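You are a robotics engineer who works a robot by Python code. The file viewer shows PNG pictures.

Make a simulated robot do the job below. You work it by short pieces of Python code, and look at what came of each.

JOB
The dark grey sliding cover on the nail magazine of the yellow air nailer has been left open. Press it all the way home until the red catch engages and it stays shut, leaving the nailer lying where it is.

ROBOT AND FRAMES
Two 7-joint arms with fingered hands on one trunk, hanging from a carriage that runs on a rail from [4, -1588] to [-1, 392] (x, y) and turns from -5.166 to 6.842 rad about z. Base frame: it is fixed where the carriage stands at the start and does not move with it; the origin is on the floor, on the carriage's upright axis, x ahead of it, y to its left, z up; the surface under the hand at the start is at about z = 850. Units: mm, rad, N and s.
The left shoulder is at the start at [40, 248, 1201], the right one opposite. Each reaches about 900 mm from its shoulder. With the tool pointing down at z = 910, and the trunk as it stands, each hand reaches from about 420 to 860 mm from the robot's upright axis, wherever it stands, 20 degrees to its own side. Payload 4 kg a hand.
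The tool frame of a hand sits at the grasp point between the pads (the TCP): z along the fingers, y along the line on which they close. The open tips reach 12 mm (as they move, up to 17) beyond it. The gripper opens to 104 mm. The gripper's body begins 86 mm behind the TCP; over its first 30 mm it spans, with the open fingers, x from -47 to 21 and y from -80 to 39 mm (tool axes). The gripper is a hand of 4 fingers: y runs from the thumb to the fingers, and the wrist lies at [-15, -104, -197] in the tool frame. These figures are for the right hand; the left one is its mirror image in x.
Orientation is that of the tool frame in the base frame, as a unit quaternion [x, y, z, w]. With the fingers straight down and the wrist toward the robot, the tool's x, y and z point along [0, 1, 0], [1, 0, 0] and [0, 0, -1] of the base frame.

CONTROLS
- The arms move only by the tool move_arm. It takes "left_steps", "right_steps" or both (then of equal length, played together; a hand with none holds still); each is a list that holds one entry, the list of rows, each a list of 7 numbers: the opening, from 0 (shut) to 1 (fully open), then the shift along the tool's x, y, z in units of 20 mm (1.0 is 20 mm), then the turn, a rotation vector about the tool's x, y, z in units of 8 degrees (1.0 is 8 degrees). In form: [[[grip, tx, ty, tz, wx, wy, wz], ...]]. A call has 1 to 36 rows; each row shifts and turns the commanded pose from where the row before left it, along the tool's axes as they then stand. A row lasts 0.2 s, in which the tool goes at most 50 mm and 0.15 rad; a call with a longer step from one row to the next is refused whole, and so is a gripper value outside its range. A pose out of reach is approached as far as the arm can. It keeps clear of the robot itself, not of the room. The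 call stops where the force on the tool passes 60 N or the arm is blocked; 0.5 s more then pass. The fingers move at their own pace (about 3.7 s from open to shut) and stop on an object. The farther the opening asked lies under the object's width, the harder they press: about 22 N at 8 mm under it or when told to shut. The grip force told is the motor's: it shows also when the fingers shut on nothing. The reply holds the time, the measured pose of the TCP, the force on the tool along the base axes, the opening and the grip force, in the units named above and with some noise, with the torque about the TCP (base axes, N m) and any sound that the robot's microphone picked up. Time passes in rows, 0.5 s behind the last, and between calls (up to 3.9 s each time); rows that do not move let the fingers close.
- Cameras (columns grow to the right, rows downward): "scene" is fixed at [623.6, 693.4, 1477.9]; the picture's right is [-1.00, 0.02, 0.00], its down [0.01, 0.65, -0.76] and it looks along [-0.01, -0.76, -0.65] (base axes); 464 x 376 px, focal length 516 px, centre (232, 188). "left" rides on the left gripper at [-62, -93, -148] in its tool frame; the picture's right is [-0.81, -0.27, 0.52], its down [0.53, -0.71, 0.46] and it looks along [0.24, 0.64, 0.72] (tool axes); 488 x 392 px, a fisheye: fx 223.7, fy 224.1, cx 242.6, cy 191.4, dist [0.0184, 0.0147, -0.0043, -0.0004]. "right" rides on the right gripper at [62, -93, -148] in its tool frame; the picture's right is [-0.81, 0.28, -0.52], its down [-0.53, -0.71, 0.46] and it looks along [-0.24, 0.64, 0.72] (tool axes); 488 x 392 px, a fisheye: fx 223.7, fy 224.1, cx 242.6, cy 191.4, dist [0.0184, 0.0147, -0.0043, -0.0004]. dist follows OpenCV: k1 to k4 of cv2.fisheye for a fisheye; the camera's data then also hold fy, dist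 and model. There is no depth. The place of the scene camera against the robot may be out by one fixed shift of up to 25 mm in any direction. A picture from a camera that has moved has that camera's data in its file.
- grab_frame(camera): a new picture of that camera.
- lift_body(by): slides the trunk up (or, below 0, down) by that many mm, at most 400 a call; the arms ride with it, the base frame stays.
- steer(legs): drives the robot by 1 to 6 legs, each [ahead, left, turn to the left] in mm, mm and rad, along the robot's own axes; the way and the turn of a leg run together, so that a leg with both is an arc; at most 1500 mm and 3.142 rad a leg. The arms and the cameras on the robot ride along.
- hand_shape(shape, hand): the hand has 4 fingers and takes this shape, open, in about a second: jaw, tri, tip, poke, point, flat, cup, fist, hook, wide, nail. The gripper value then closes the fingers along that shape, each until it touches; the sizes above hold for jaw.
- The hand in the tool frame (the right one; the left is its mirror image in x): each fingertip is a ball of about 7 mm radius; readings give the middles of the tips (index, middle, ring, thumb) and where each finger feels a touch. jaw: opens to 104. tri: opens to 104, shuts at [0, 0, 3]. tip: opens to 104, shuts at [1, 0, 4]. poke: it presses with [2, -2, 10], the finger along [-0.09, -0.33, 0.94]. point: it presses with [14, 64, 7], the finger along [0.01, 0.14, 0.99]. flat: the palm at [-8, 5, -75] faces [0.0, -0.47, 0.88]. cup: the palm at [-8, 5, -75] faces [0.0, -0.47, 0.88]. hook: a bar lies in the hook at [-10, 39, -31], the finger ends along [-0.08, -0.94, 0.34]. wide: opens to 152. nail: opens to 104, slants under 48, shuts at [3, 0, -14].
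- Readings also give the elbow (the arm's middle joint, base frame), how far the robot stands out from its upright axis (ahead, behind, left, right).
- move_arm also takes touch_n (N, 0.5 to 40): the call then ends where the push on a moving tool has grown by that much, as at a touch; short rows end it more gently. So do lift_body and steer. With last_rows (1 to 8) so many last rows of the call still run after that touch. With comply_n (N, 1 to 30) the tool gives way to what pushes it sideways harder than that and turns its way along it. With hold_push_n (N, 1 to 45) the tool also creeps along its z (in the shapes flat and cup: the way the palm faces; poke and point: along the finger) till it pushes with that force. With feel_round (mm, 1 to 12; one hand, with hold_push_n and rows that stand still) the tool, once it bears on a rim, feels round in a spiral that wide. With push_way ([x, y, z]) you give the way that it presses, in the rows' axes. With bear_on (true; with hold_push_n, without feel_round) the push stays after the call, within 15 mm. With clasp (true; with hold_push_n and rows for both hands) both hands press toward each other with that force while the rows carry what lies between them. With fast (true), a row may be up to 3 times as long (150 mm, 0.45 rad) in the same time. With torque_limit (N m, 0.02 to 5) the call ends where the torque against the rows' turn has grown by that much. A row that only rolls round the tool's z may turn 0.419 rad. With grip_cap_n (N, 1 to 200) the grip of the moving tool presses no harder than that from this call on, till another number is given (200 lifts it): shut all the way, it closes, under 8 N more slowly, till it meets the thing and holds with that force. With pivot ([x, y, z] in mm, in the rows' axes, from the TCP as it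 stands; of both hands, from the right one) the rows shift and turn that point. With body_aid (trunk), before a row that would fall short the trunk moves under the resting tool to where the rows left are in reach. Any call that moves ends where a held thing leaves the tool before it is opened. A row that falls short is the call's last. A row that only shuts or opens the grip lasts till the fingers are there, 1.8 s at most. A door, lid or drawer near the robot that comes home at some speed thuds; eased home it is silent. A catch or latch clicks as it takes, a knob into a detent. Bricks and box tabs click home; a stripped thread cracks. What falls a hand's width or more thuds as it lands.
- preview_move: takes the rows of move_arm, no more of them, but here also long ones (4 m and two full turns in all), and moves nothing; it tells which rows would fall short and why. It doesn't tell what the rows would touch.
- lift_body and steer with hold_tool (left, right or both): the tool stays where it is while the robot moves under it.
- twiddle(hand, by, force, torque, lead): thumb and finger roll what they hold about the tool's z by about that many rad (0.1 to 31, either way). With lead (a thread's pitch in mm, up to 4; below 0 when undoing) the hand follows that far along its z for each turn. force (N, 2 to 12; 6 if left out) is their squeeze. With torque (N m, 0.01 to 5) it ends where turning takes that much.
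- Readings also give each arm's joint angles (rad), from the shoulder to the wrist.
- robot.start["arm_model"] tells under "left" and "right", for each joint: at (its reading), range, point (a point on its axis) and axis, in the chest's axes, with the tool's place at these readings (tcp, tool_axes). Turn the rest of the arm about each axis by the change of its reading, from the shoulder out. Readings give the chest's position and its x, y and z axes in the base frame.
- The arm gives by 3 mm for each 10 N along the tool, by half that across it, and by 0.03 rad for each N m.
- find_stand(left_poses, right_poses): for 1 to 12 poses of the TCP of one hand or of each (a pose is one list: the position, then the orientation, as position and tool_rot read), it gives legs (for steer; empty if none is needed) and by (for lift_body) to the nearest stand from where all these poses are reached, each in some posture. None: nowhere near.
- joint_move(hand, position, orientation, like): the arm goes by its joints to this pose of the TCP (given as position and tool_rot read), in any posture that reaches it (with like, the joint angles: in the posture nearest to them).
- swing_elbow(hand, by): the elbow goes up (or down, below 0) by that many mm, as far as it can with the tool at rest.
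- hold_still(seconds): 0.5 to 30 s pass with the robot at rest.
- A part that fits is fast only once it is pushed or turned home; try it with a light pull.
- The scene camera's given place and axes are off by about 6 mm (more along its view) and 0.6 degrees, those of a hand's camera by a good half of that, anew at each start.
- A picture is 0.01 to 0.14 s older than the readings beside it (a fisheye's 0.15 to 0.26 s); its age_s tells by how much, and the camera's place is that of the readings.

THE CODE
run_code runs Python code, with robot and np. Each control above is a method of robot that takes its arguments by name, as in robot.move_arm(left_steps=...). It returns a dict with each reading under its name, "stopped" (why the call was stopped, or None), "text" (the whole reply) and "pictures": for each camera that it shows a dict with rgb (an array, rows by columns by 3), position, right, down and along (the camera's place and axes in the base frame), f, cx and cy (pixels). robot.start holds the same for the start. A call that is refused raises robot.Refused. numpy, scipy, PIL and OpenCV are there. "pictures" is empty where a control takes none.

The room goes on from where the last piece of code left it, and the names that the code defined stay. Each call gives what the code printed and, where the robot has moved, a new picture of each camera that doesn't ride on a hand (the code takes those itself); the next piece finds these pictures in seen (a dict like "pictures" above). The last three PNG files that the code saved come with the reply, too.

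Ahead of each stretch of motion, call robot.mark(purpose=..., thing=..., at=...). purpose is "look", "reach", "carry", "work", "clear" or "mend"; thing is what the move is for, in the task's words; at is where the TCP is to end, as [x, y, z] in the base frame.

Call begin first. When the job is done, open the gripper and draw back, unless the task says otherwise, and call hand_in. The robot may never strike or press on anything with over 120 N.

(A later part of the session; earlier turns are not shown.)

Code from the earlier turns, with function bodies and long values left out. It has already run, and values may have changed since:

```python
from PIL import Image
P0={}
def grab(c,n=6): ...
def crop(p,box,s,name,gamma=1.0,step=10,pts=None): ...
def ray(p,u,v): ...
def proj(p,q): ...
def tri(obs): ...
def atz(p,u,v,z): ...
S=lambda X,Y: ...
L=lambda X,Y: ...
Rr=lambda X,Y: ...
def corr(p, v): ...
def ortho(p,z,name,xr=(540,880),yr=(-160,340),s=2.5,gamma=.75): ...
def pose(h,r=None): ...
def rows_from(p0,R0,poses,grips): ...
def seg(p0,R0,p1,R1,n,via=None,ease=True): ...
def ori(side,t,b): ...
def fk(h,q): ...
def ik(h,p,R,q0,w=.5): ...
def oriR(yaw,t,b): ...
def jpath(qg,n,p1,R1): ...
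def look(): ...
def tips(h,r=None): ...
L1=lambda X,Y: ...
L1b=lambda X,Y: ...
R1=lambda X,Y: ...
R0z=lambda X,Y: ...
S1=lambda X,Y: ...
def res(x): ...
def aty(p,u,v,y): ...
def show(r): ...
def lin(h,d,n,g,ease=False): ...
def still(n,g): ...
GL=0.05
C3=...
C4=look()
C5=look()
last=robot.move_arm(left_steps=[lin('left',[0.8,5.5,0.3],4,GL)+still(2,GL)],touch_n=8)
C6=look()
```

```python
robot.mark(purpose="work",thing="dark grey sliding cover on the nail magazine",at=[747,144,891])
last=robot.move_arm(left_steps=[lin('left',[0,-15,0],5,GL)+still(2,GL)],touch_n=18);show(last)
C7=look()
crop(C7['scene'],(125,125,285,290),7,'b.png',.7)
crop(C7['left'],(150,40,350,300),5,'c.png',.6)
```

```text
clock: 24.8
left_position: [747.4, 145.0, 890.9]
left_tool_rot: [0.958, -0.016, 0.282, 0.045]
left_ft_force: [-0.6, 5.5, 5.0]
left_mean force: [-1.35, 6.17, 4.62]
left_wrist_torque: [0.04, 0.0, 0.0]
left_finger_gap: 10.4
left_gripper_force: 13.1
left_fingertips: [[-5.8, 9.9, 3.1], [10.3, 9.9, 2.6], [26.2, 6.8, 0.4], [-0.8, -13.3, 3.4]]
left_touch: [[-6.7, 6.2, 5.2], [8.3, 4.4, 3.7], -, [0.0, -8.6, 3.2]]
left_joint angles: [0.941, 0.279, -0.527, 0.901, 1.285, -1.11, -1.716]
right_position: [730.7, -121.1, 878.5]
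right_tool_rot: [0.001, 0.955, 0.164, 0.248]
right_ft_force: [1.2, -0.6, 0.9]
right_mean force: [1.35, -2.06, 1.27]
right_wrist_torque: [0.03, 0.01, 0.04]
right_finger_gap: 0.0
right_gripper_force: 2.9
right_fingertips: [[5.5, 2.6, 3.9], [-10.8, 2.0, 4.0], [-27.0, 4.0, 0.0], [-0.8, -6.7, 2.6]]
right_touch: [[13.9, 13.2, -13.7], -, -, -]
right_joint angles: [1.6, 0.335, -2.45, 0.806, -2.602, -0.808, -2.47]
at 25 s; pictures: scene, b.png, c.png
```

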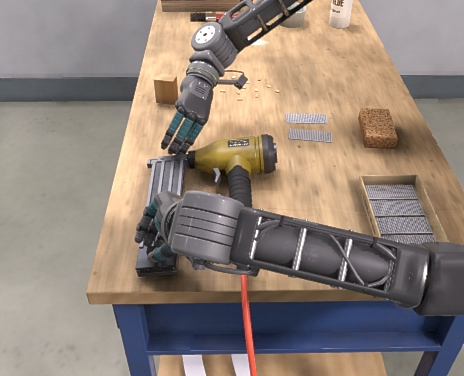

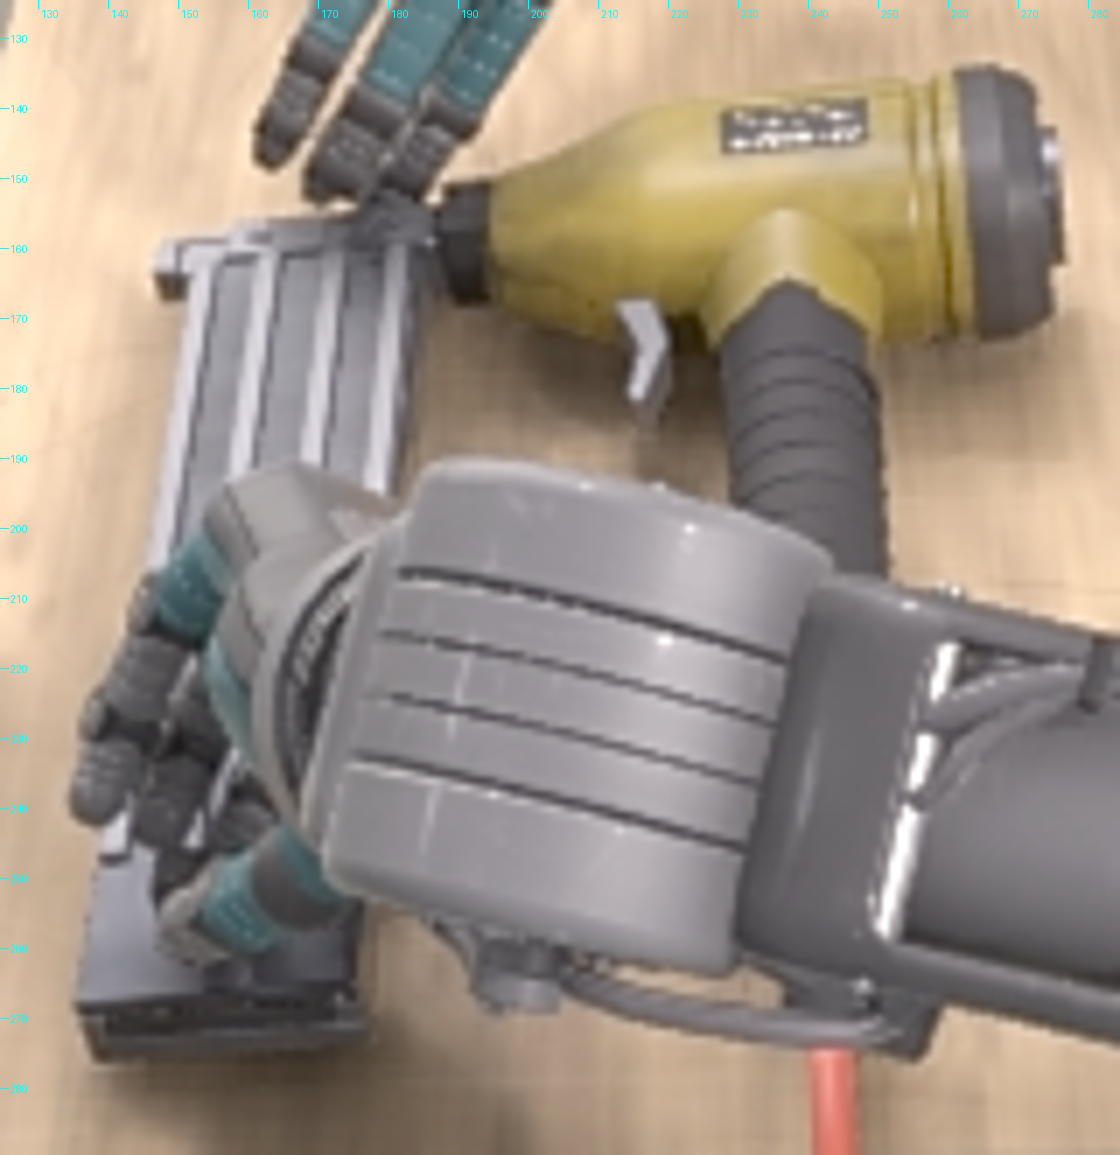

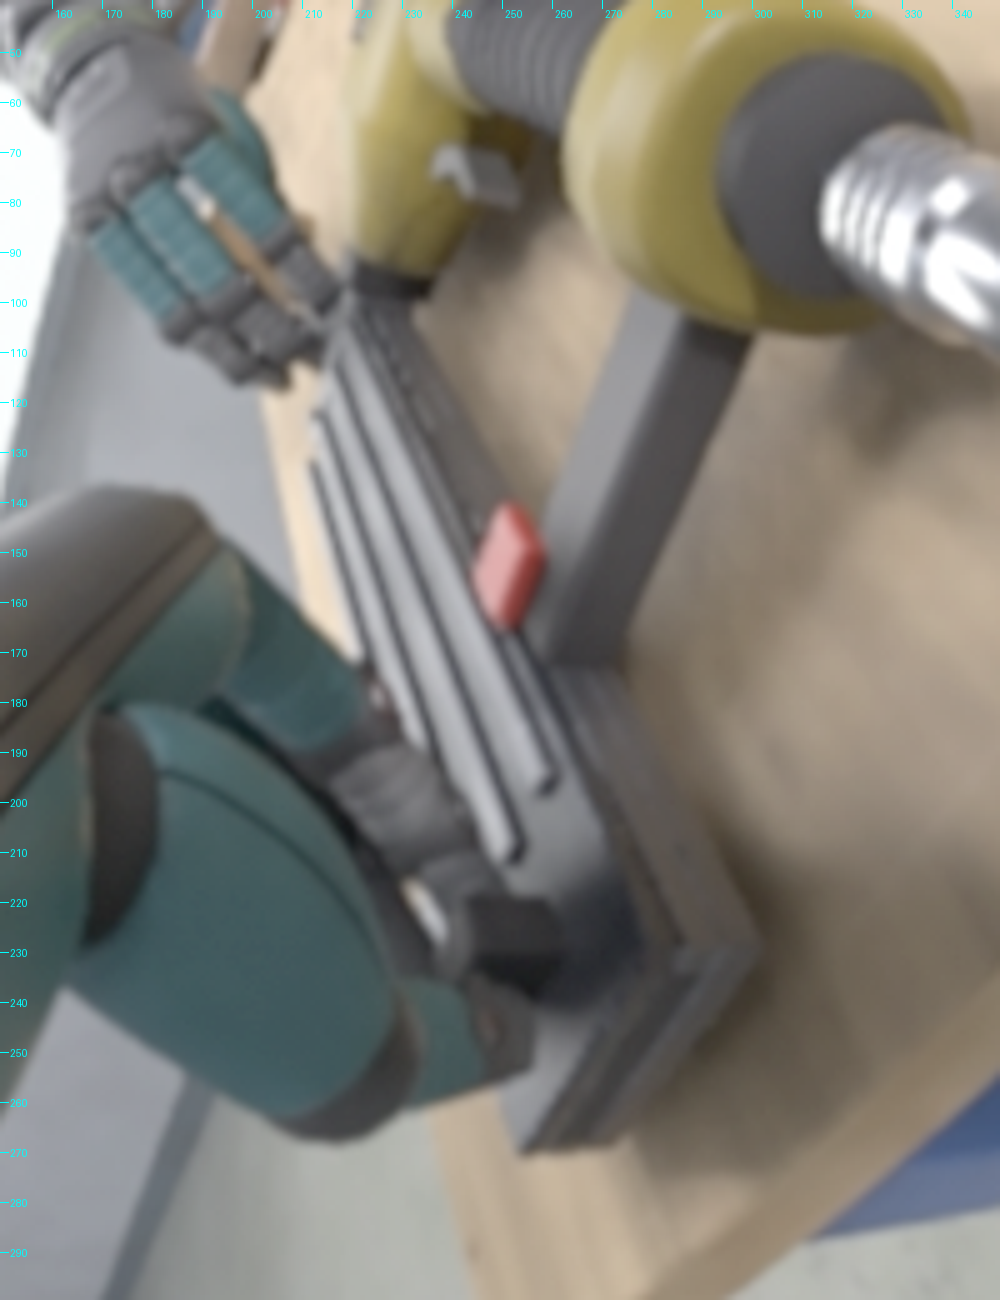

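```python
pl,Rl=pose('left');pr,Rr_=pose('right')
a=pl+[0,4,4];eL=np.array([640,250,1030.])
Lp=seg(pl,Rl,a,Rl,3,ease=False)+seg(a,Rl,eL,Rl,18,via=a+[-15,5,95])
b=pr+[0,-5,1];eR=np.array([680,-180,1020.])
Rp=seg(pr,Rr_,b,Rr_,3,ease=False)+seg(b,Rr_,eR,Rr_,18,via=b+[-5,-35,75])
rl=rows_from(pl,Rl,Lp,[1]*21);rr=rows_from(pr,Rr_,Rp,[0]*6+[1]*15)
pv=robot.preview_move(left_steps=[rl],right_steps=[rr])['text'];print(pv)
if pv.startswith('every row'):
    robot.mark(purpose="clear",thing="yellow air nailer",at=eL.tolist())
    last=robot.move_arm(left_steps=[rl],right_steps=[rr]);show(last)
    C8=look()
    crop(C8['scene'],(110,125,290,310),6,'a.png',.8)
    Image.fromarray(np.hstack([P0['scene']['rgb'],C8['scene']['rgb']])).resize((1856,752),Image.LANCZOS).save('b.png')
    crop(C8['left'],(200,0,488,260),4,'c.png',.7)
```

```text
every row is in reach
left fingertips at the last pose, as now bent (base frame): [[636.0, 236.0, 1023.0], [650.0, 236.0, 1033.0], [662.0, 240.0, 1043.0], [642.0, 260.0, 1025.0]]
right fingertips at the last pose, as now bent (base frame): [[676.0, -176.0, 1014.0], [691.0, -178.0, 1022.0], [703.0, -179.0, 1034.0], [682.0, -186.0, 1016.0]]
clock: 29.3
left_position: [640.2, 246.3, 1028.2]
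left_tool_rot: [0.959, -0.016, 0.28, 0.047]
left_ft_force: [-0.5, 0.4, -0.8]
left_wrist_torque: [0.01, -0.01, 0.02]
left_finger_gap: 103.5
left_gripper_force: 0.0
left_fingertips: [[-6.2, 59.5, 2.9], [11.2, 59.2, 4.3], [27.8, 58.5, 1.1], [-0.4, -60.7, 1.0]]
left_joint angles: [0.789, 0.675, -0.365, 1.548, 1.436, -1.368, -1.398]
right_position: [679.0, -180.1, 1019.4]
right_tool_rot: [0.001, 0.955, 0.164, 0.249]
right_ft_force: [0.3, 0.1, -0.8]
right_wrist_torque: [0.0, -0.01, -0.03]
right_finger_gap: 95.7
right_gripper_force: 0.1
right_fingertips: [[6.1, 56.3, 3.2], [-11.1, 58.7, 4.4], [-28.3, 58.8, -0.5], [-0.2, -59.1, 0.5]]
right_joint angles: [2.051, 0.604, -2.564, 1.293, -2.705, -0.759, -2.358]
at 33 s; pictures: scene, a.png, b.png, c.png
```

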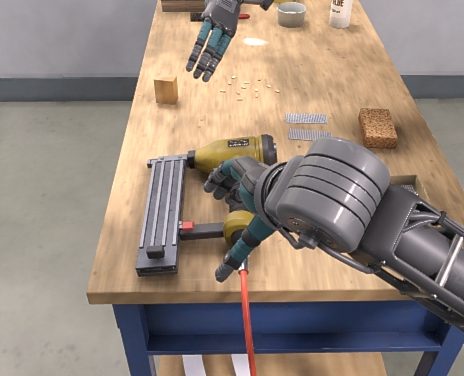

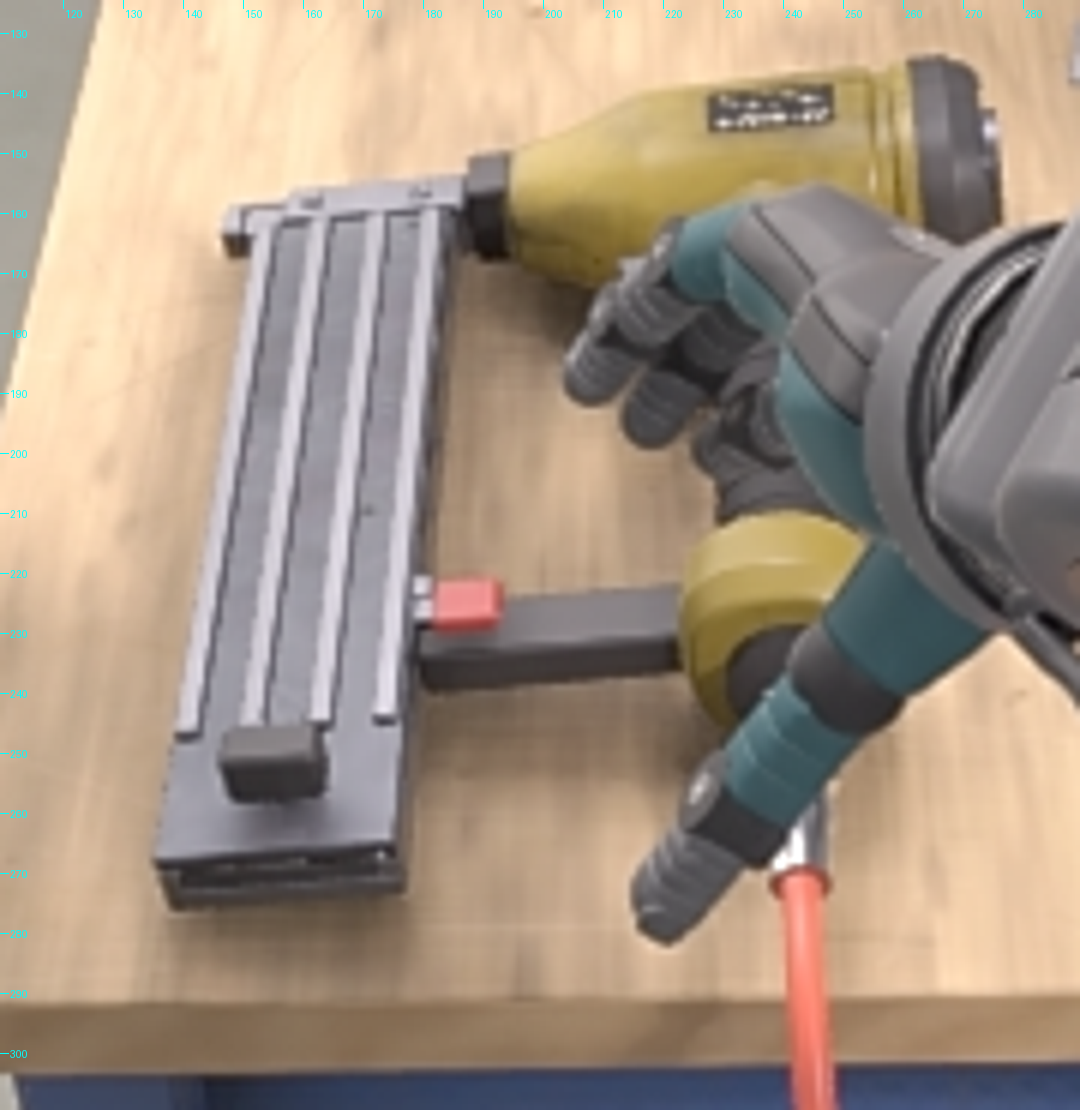

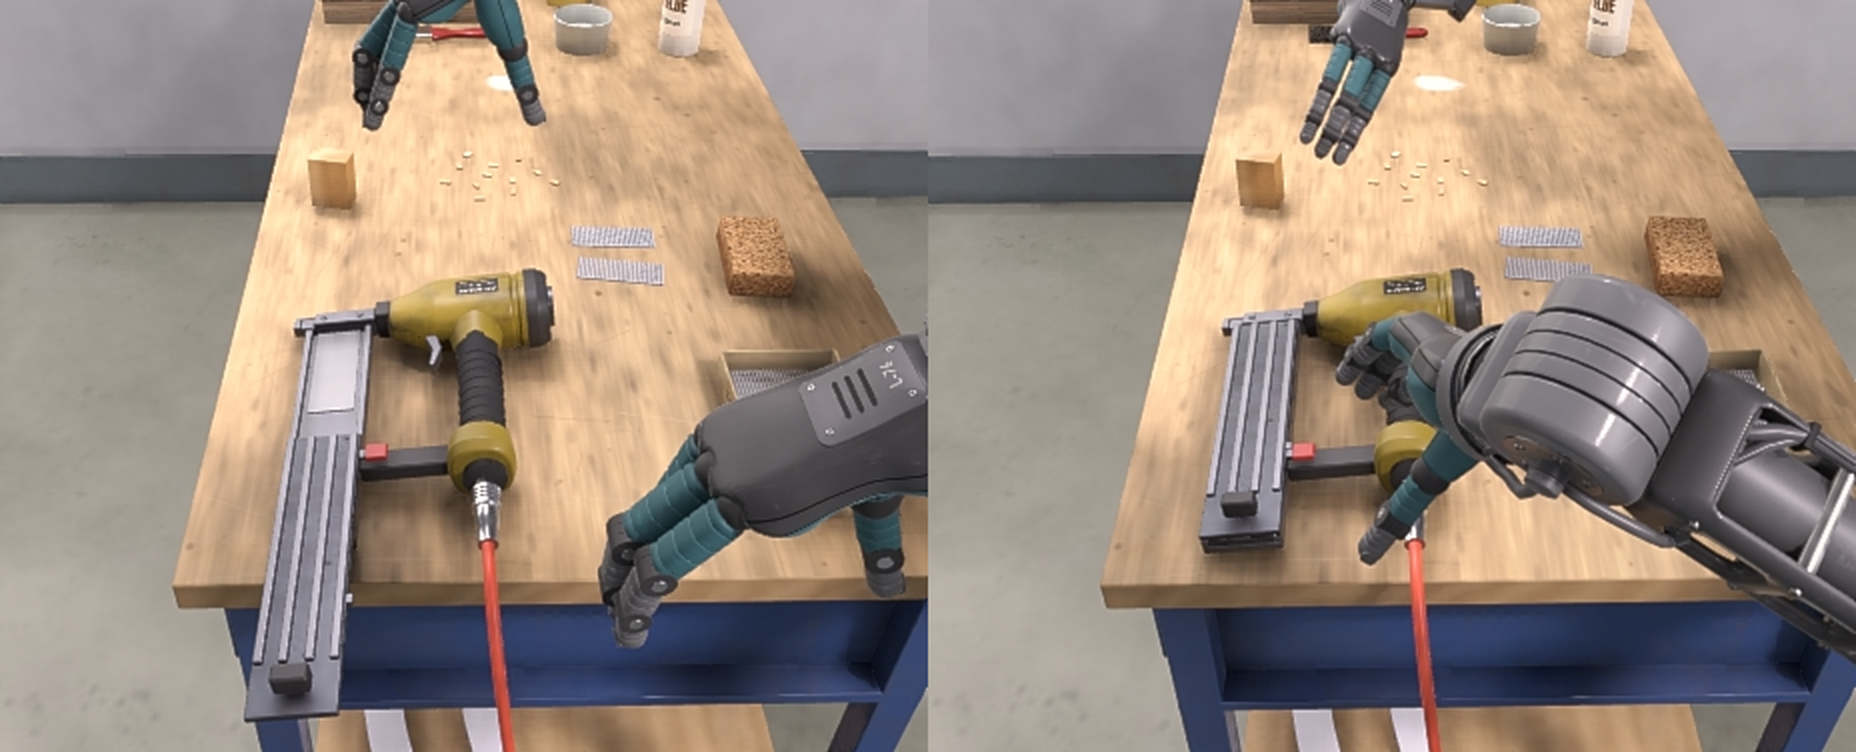

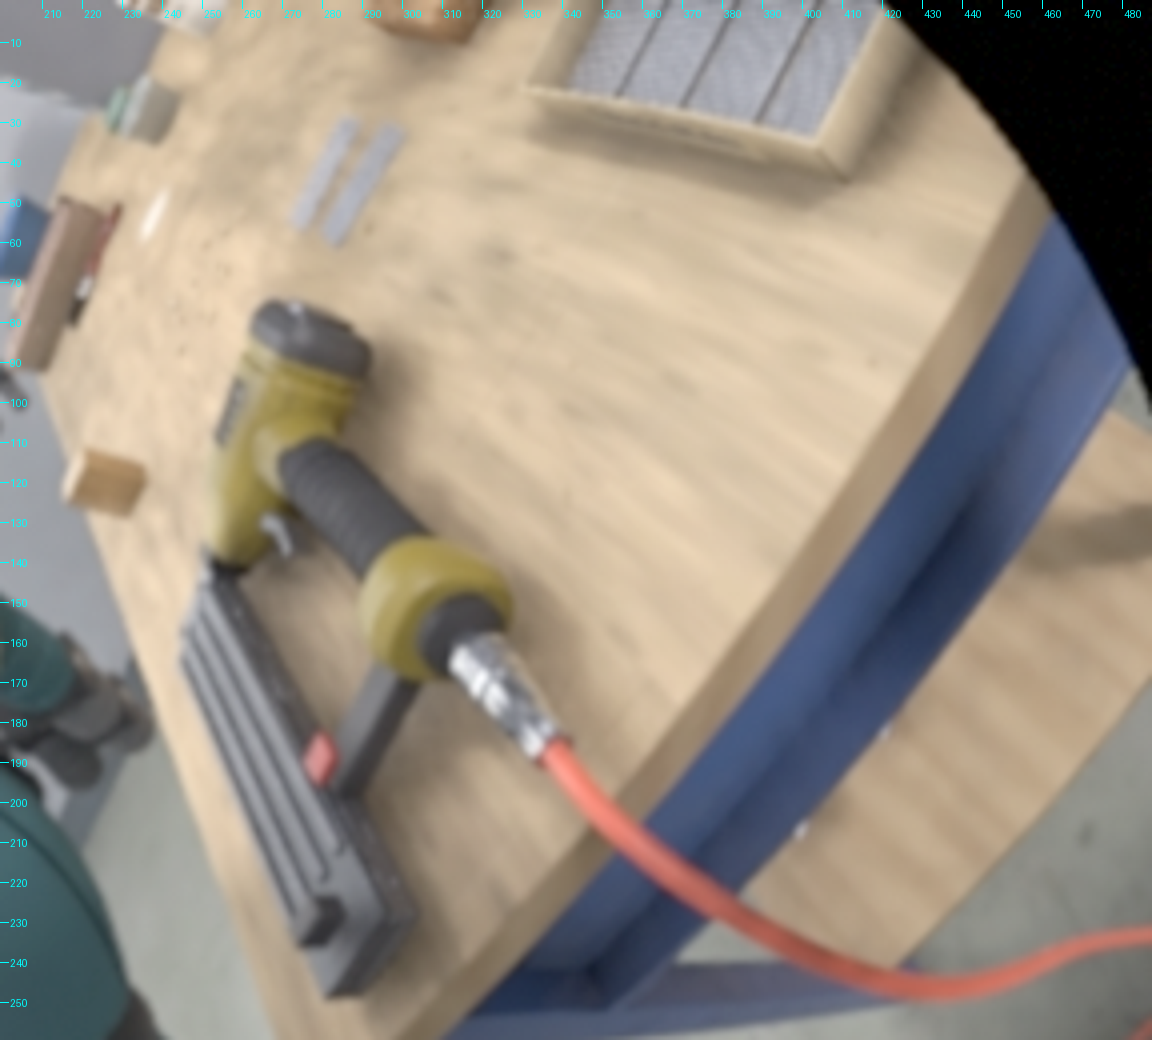

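Request:
hand_in()

```text
Handed in.
```

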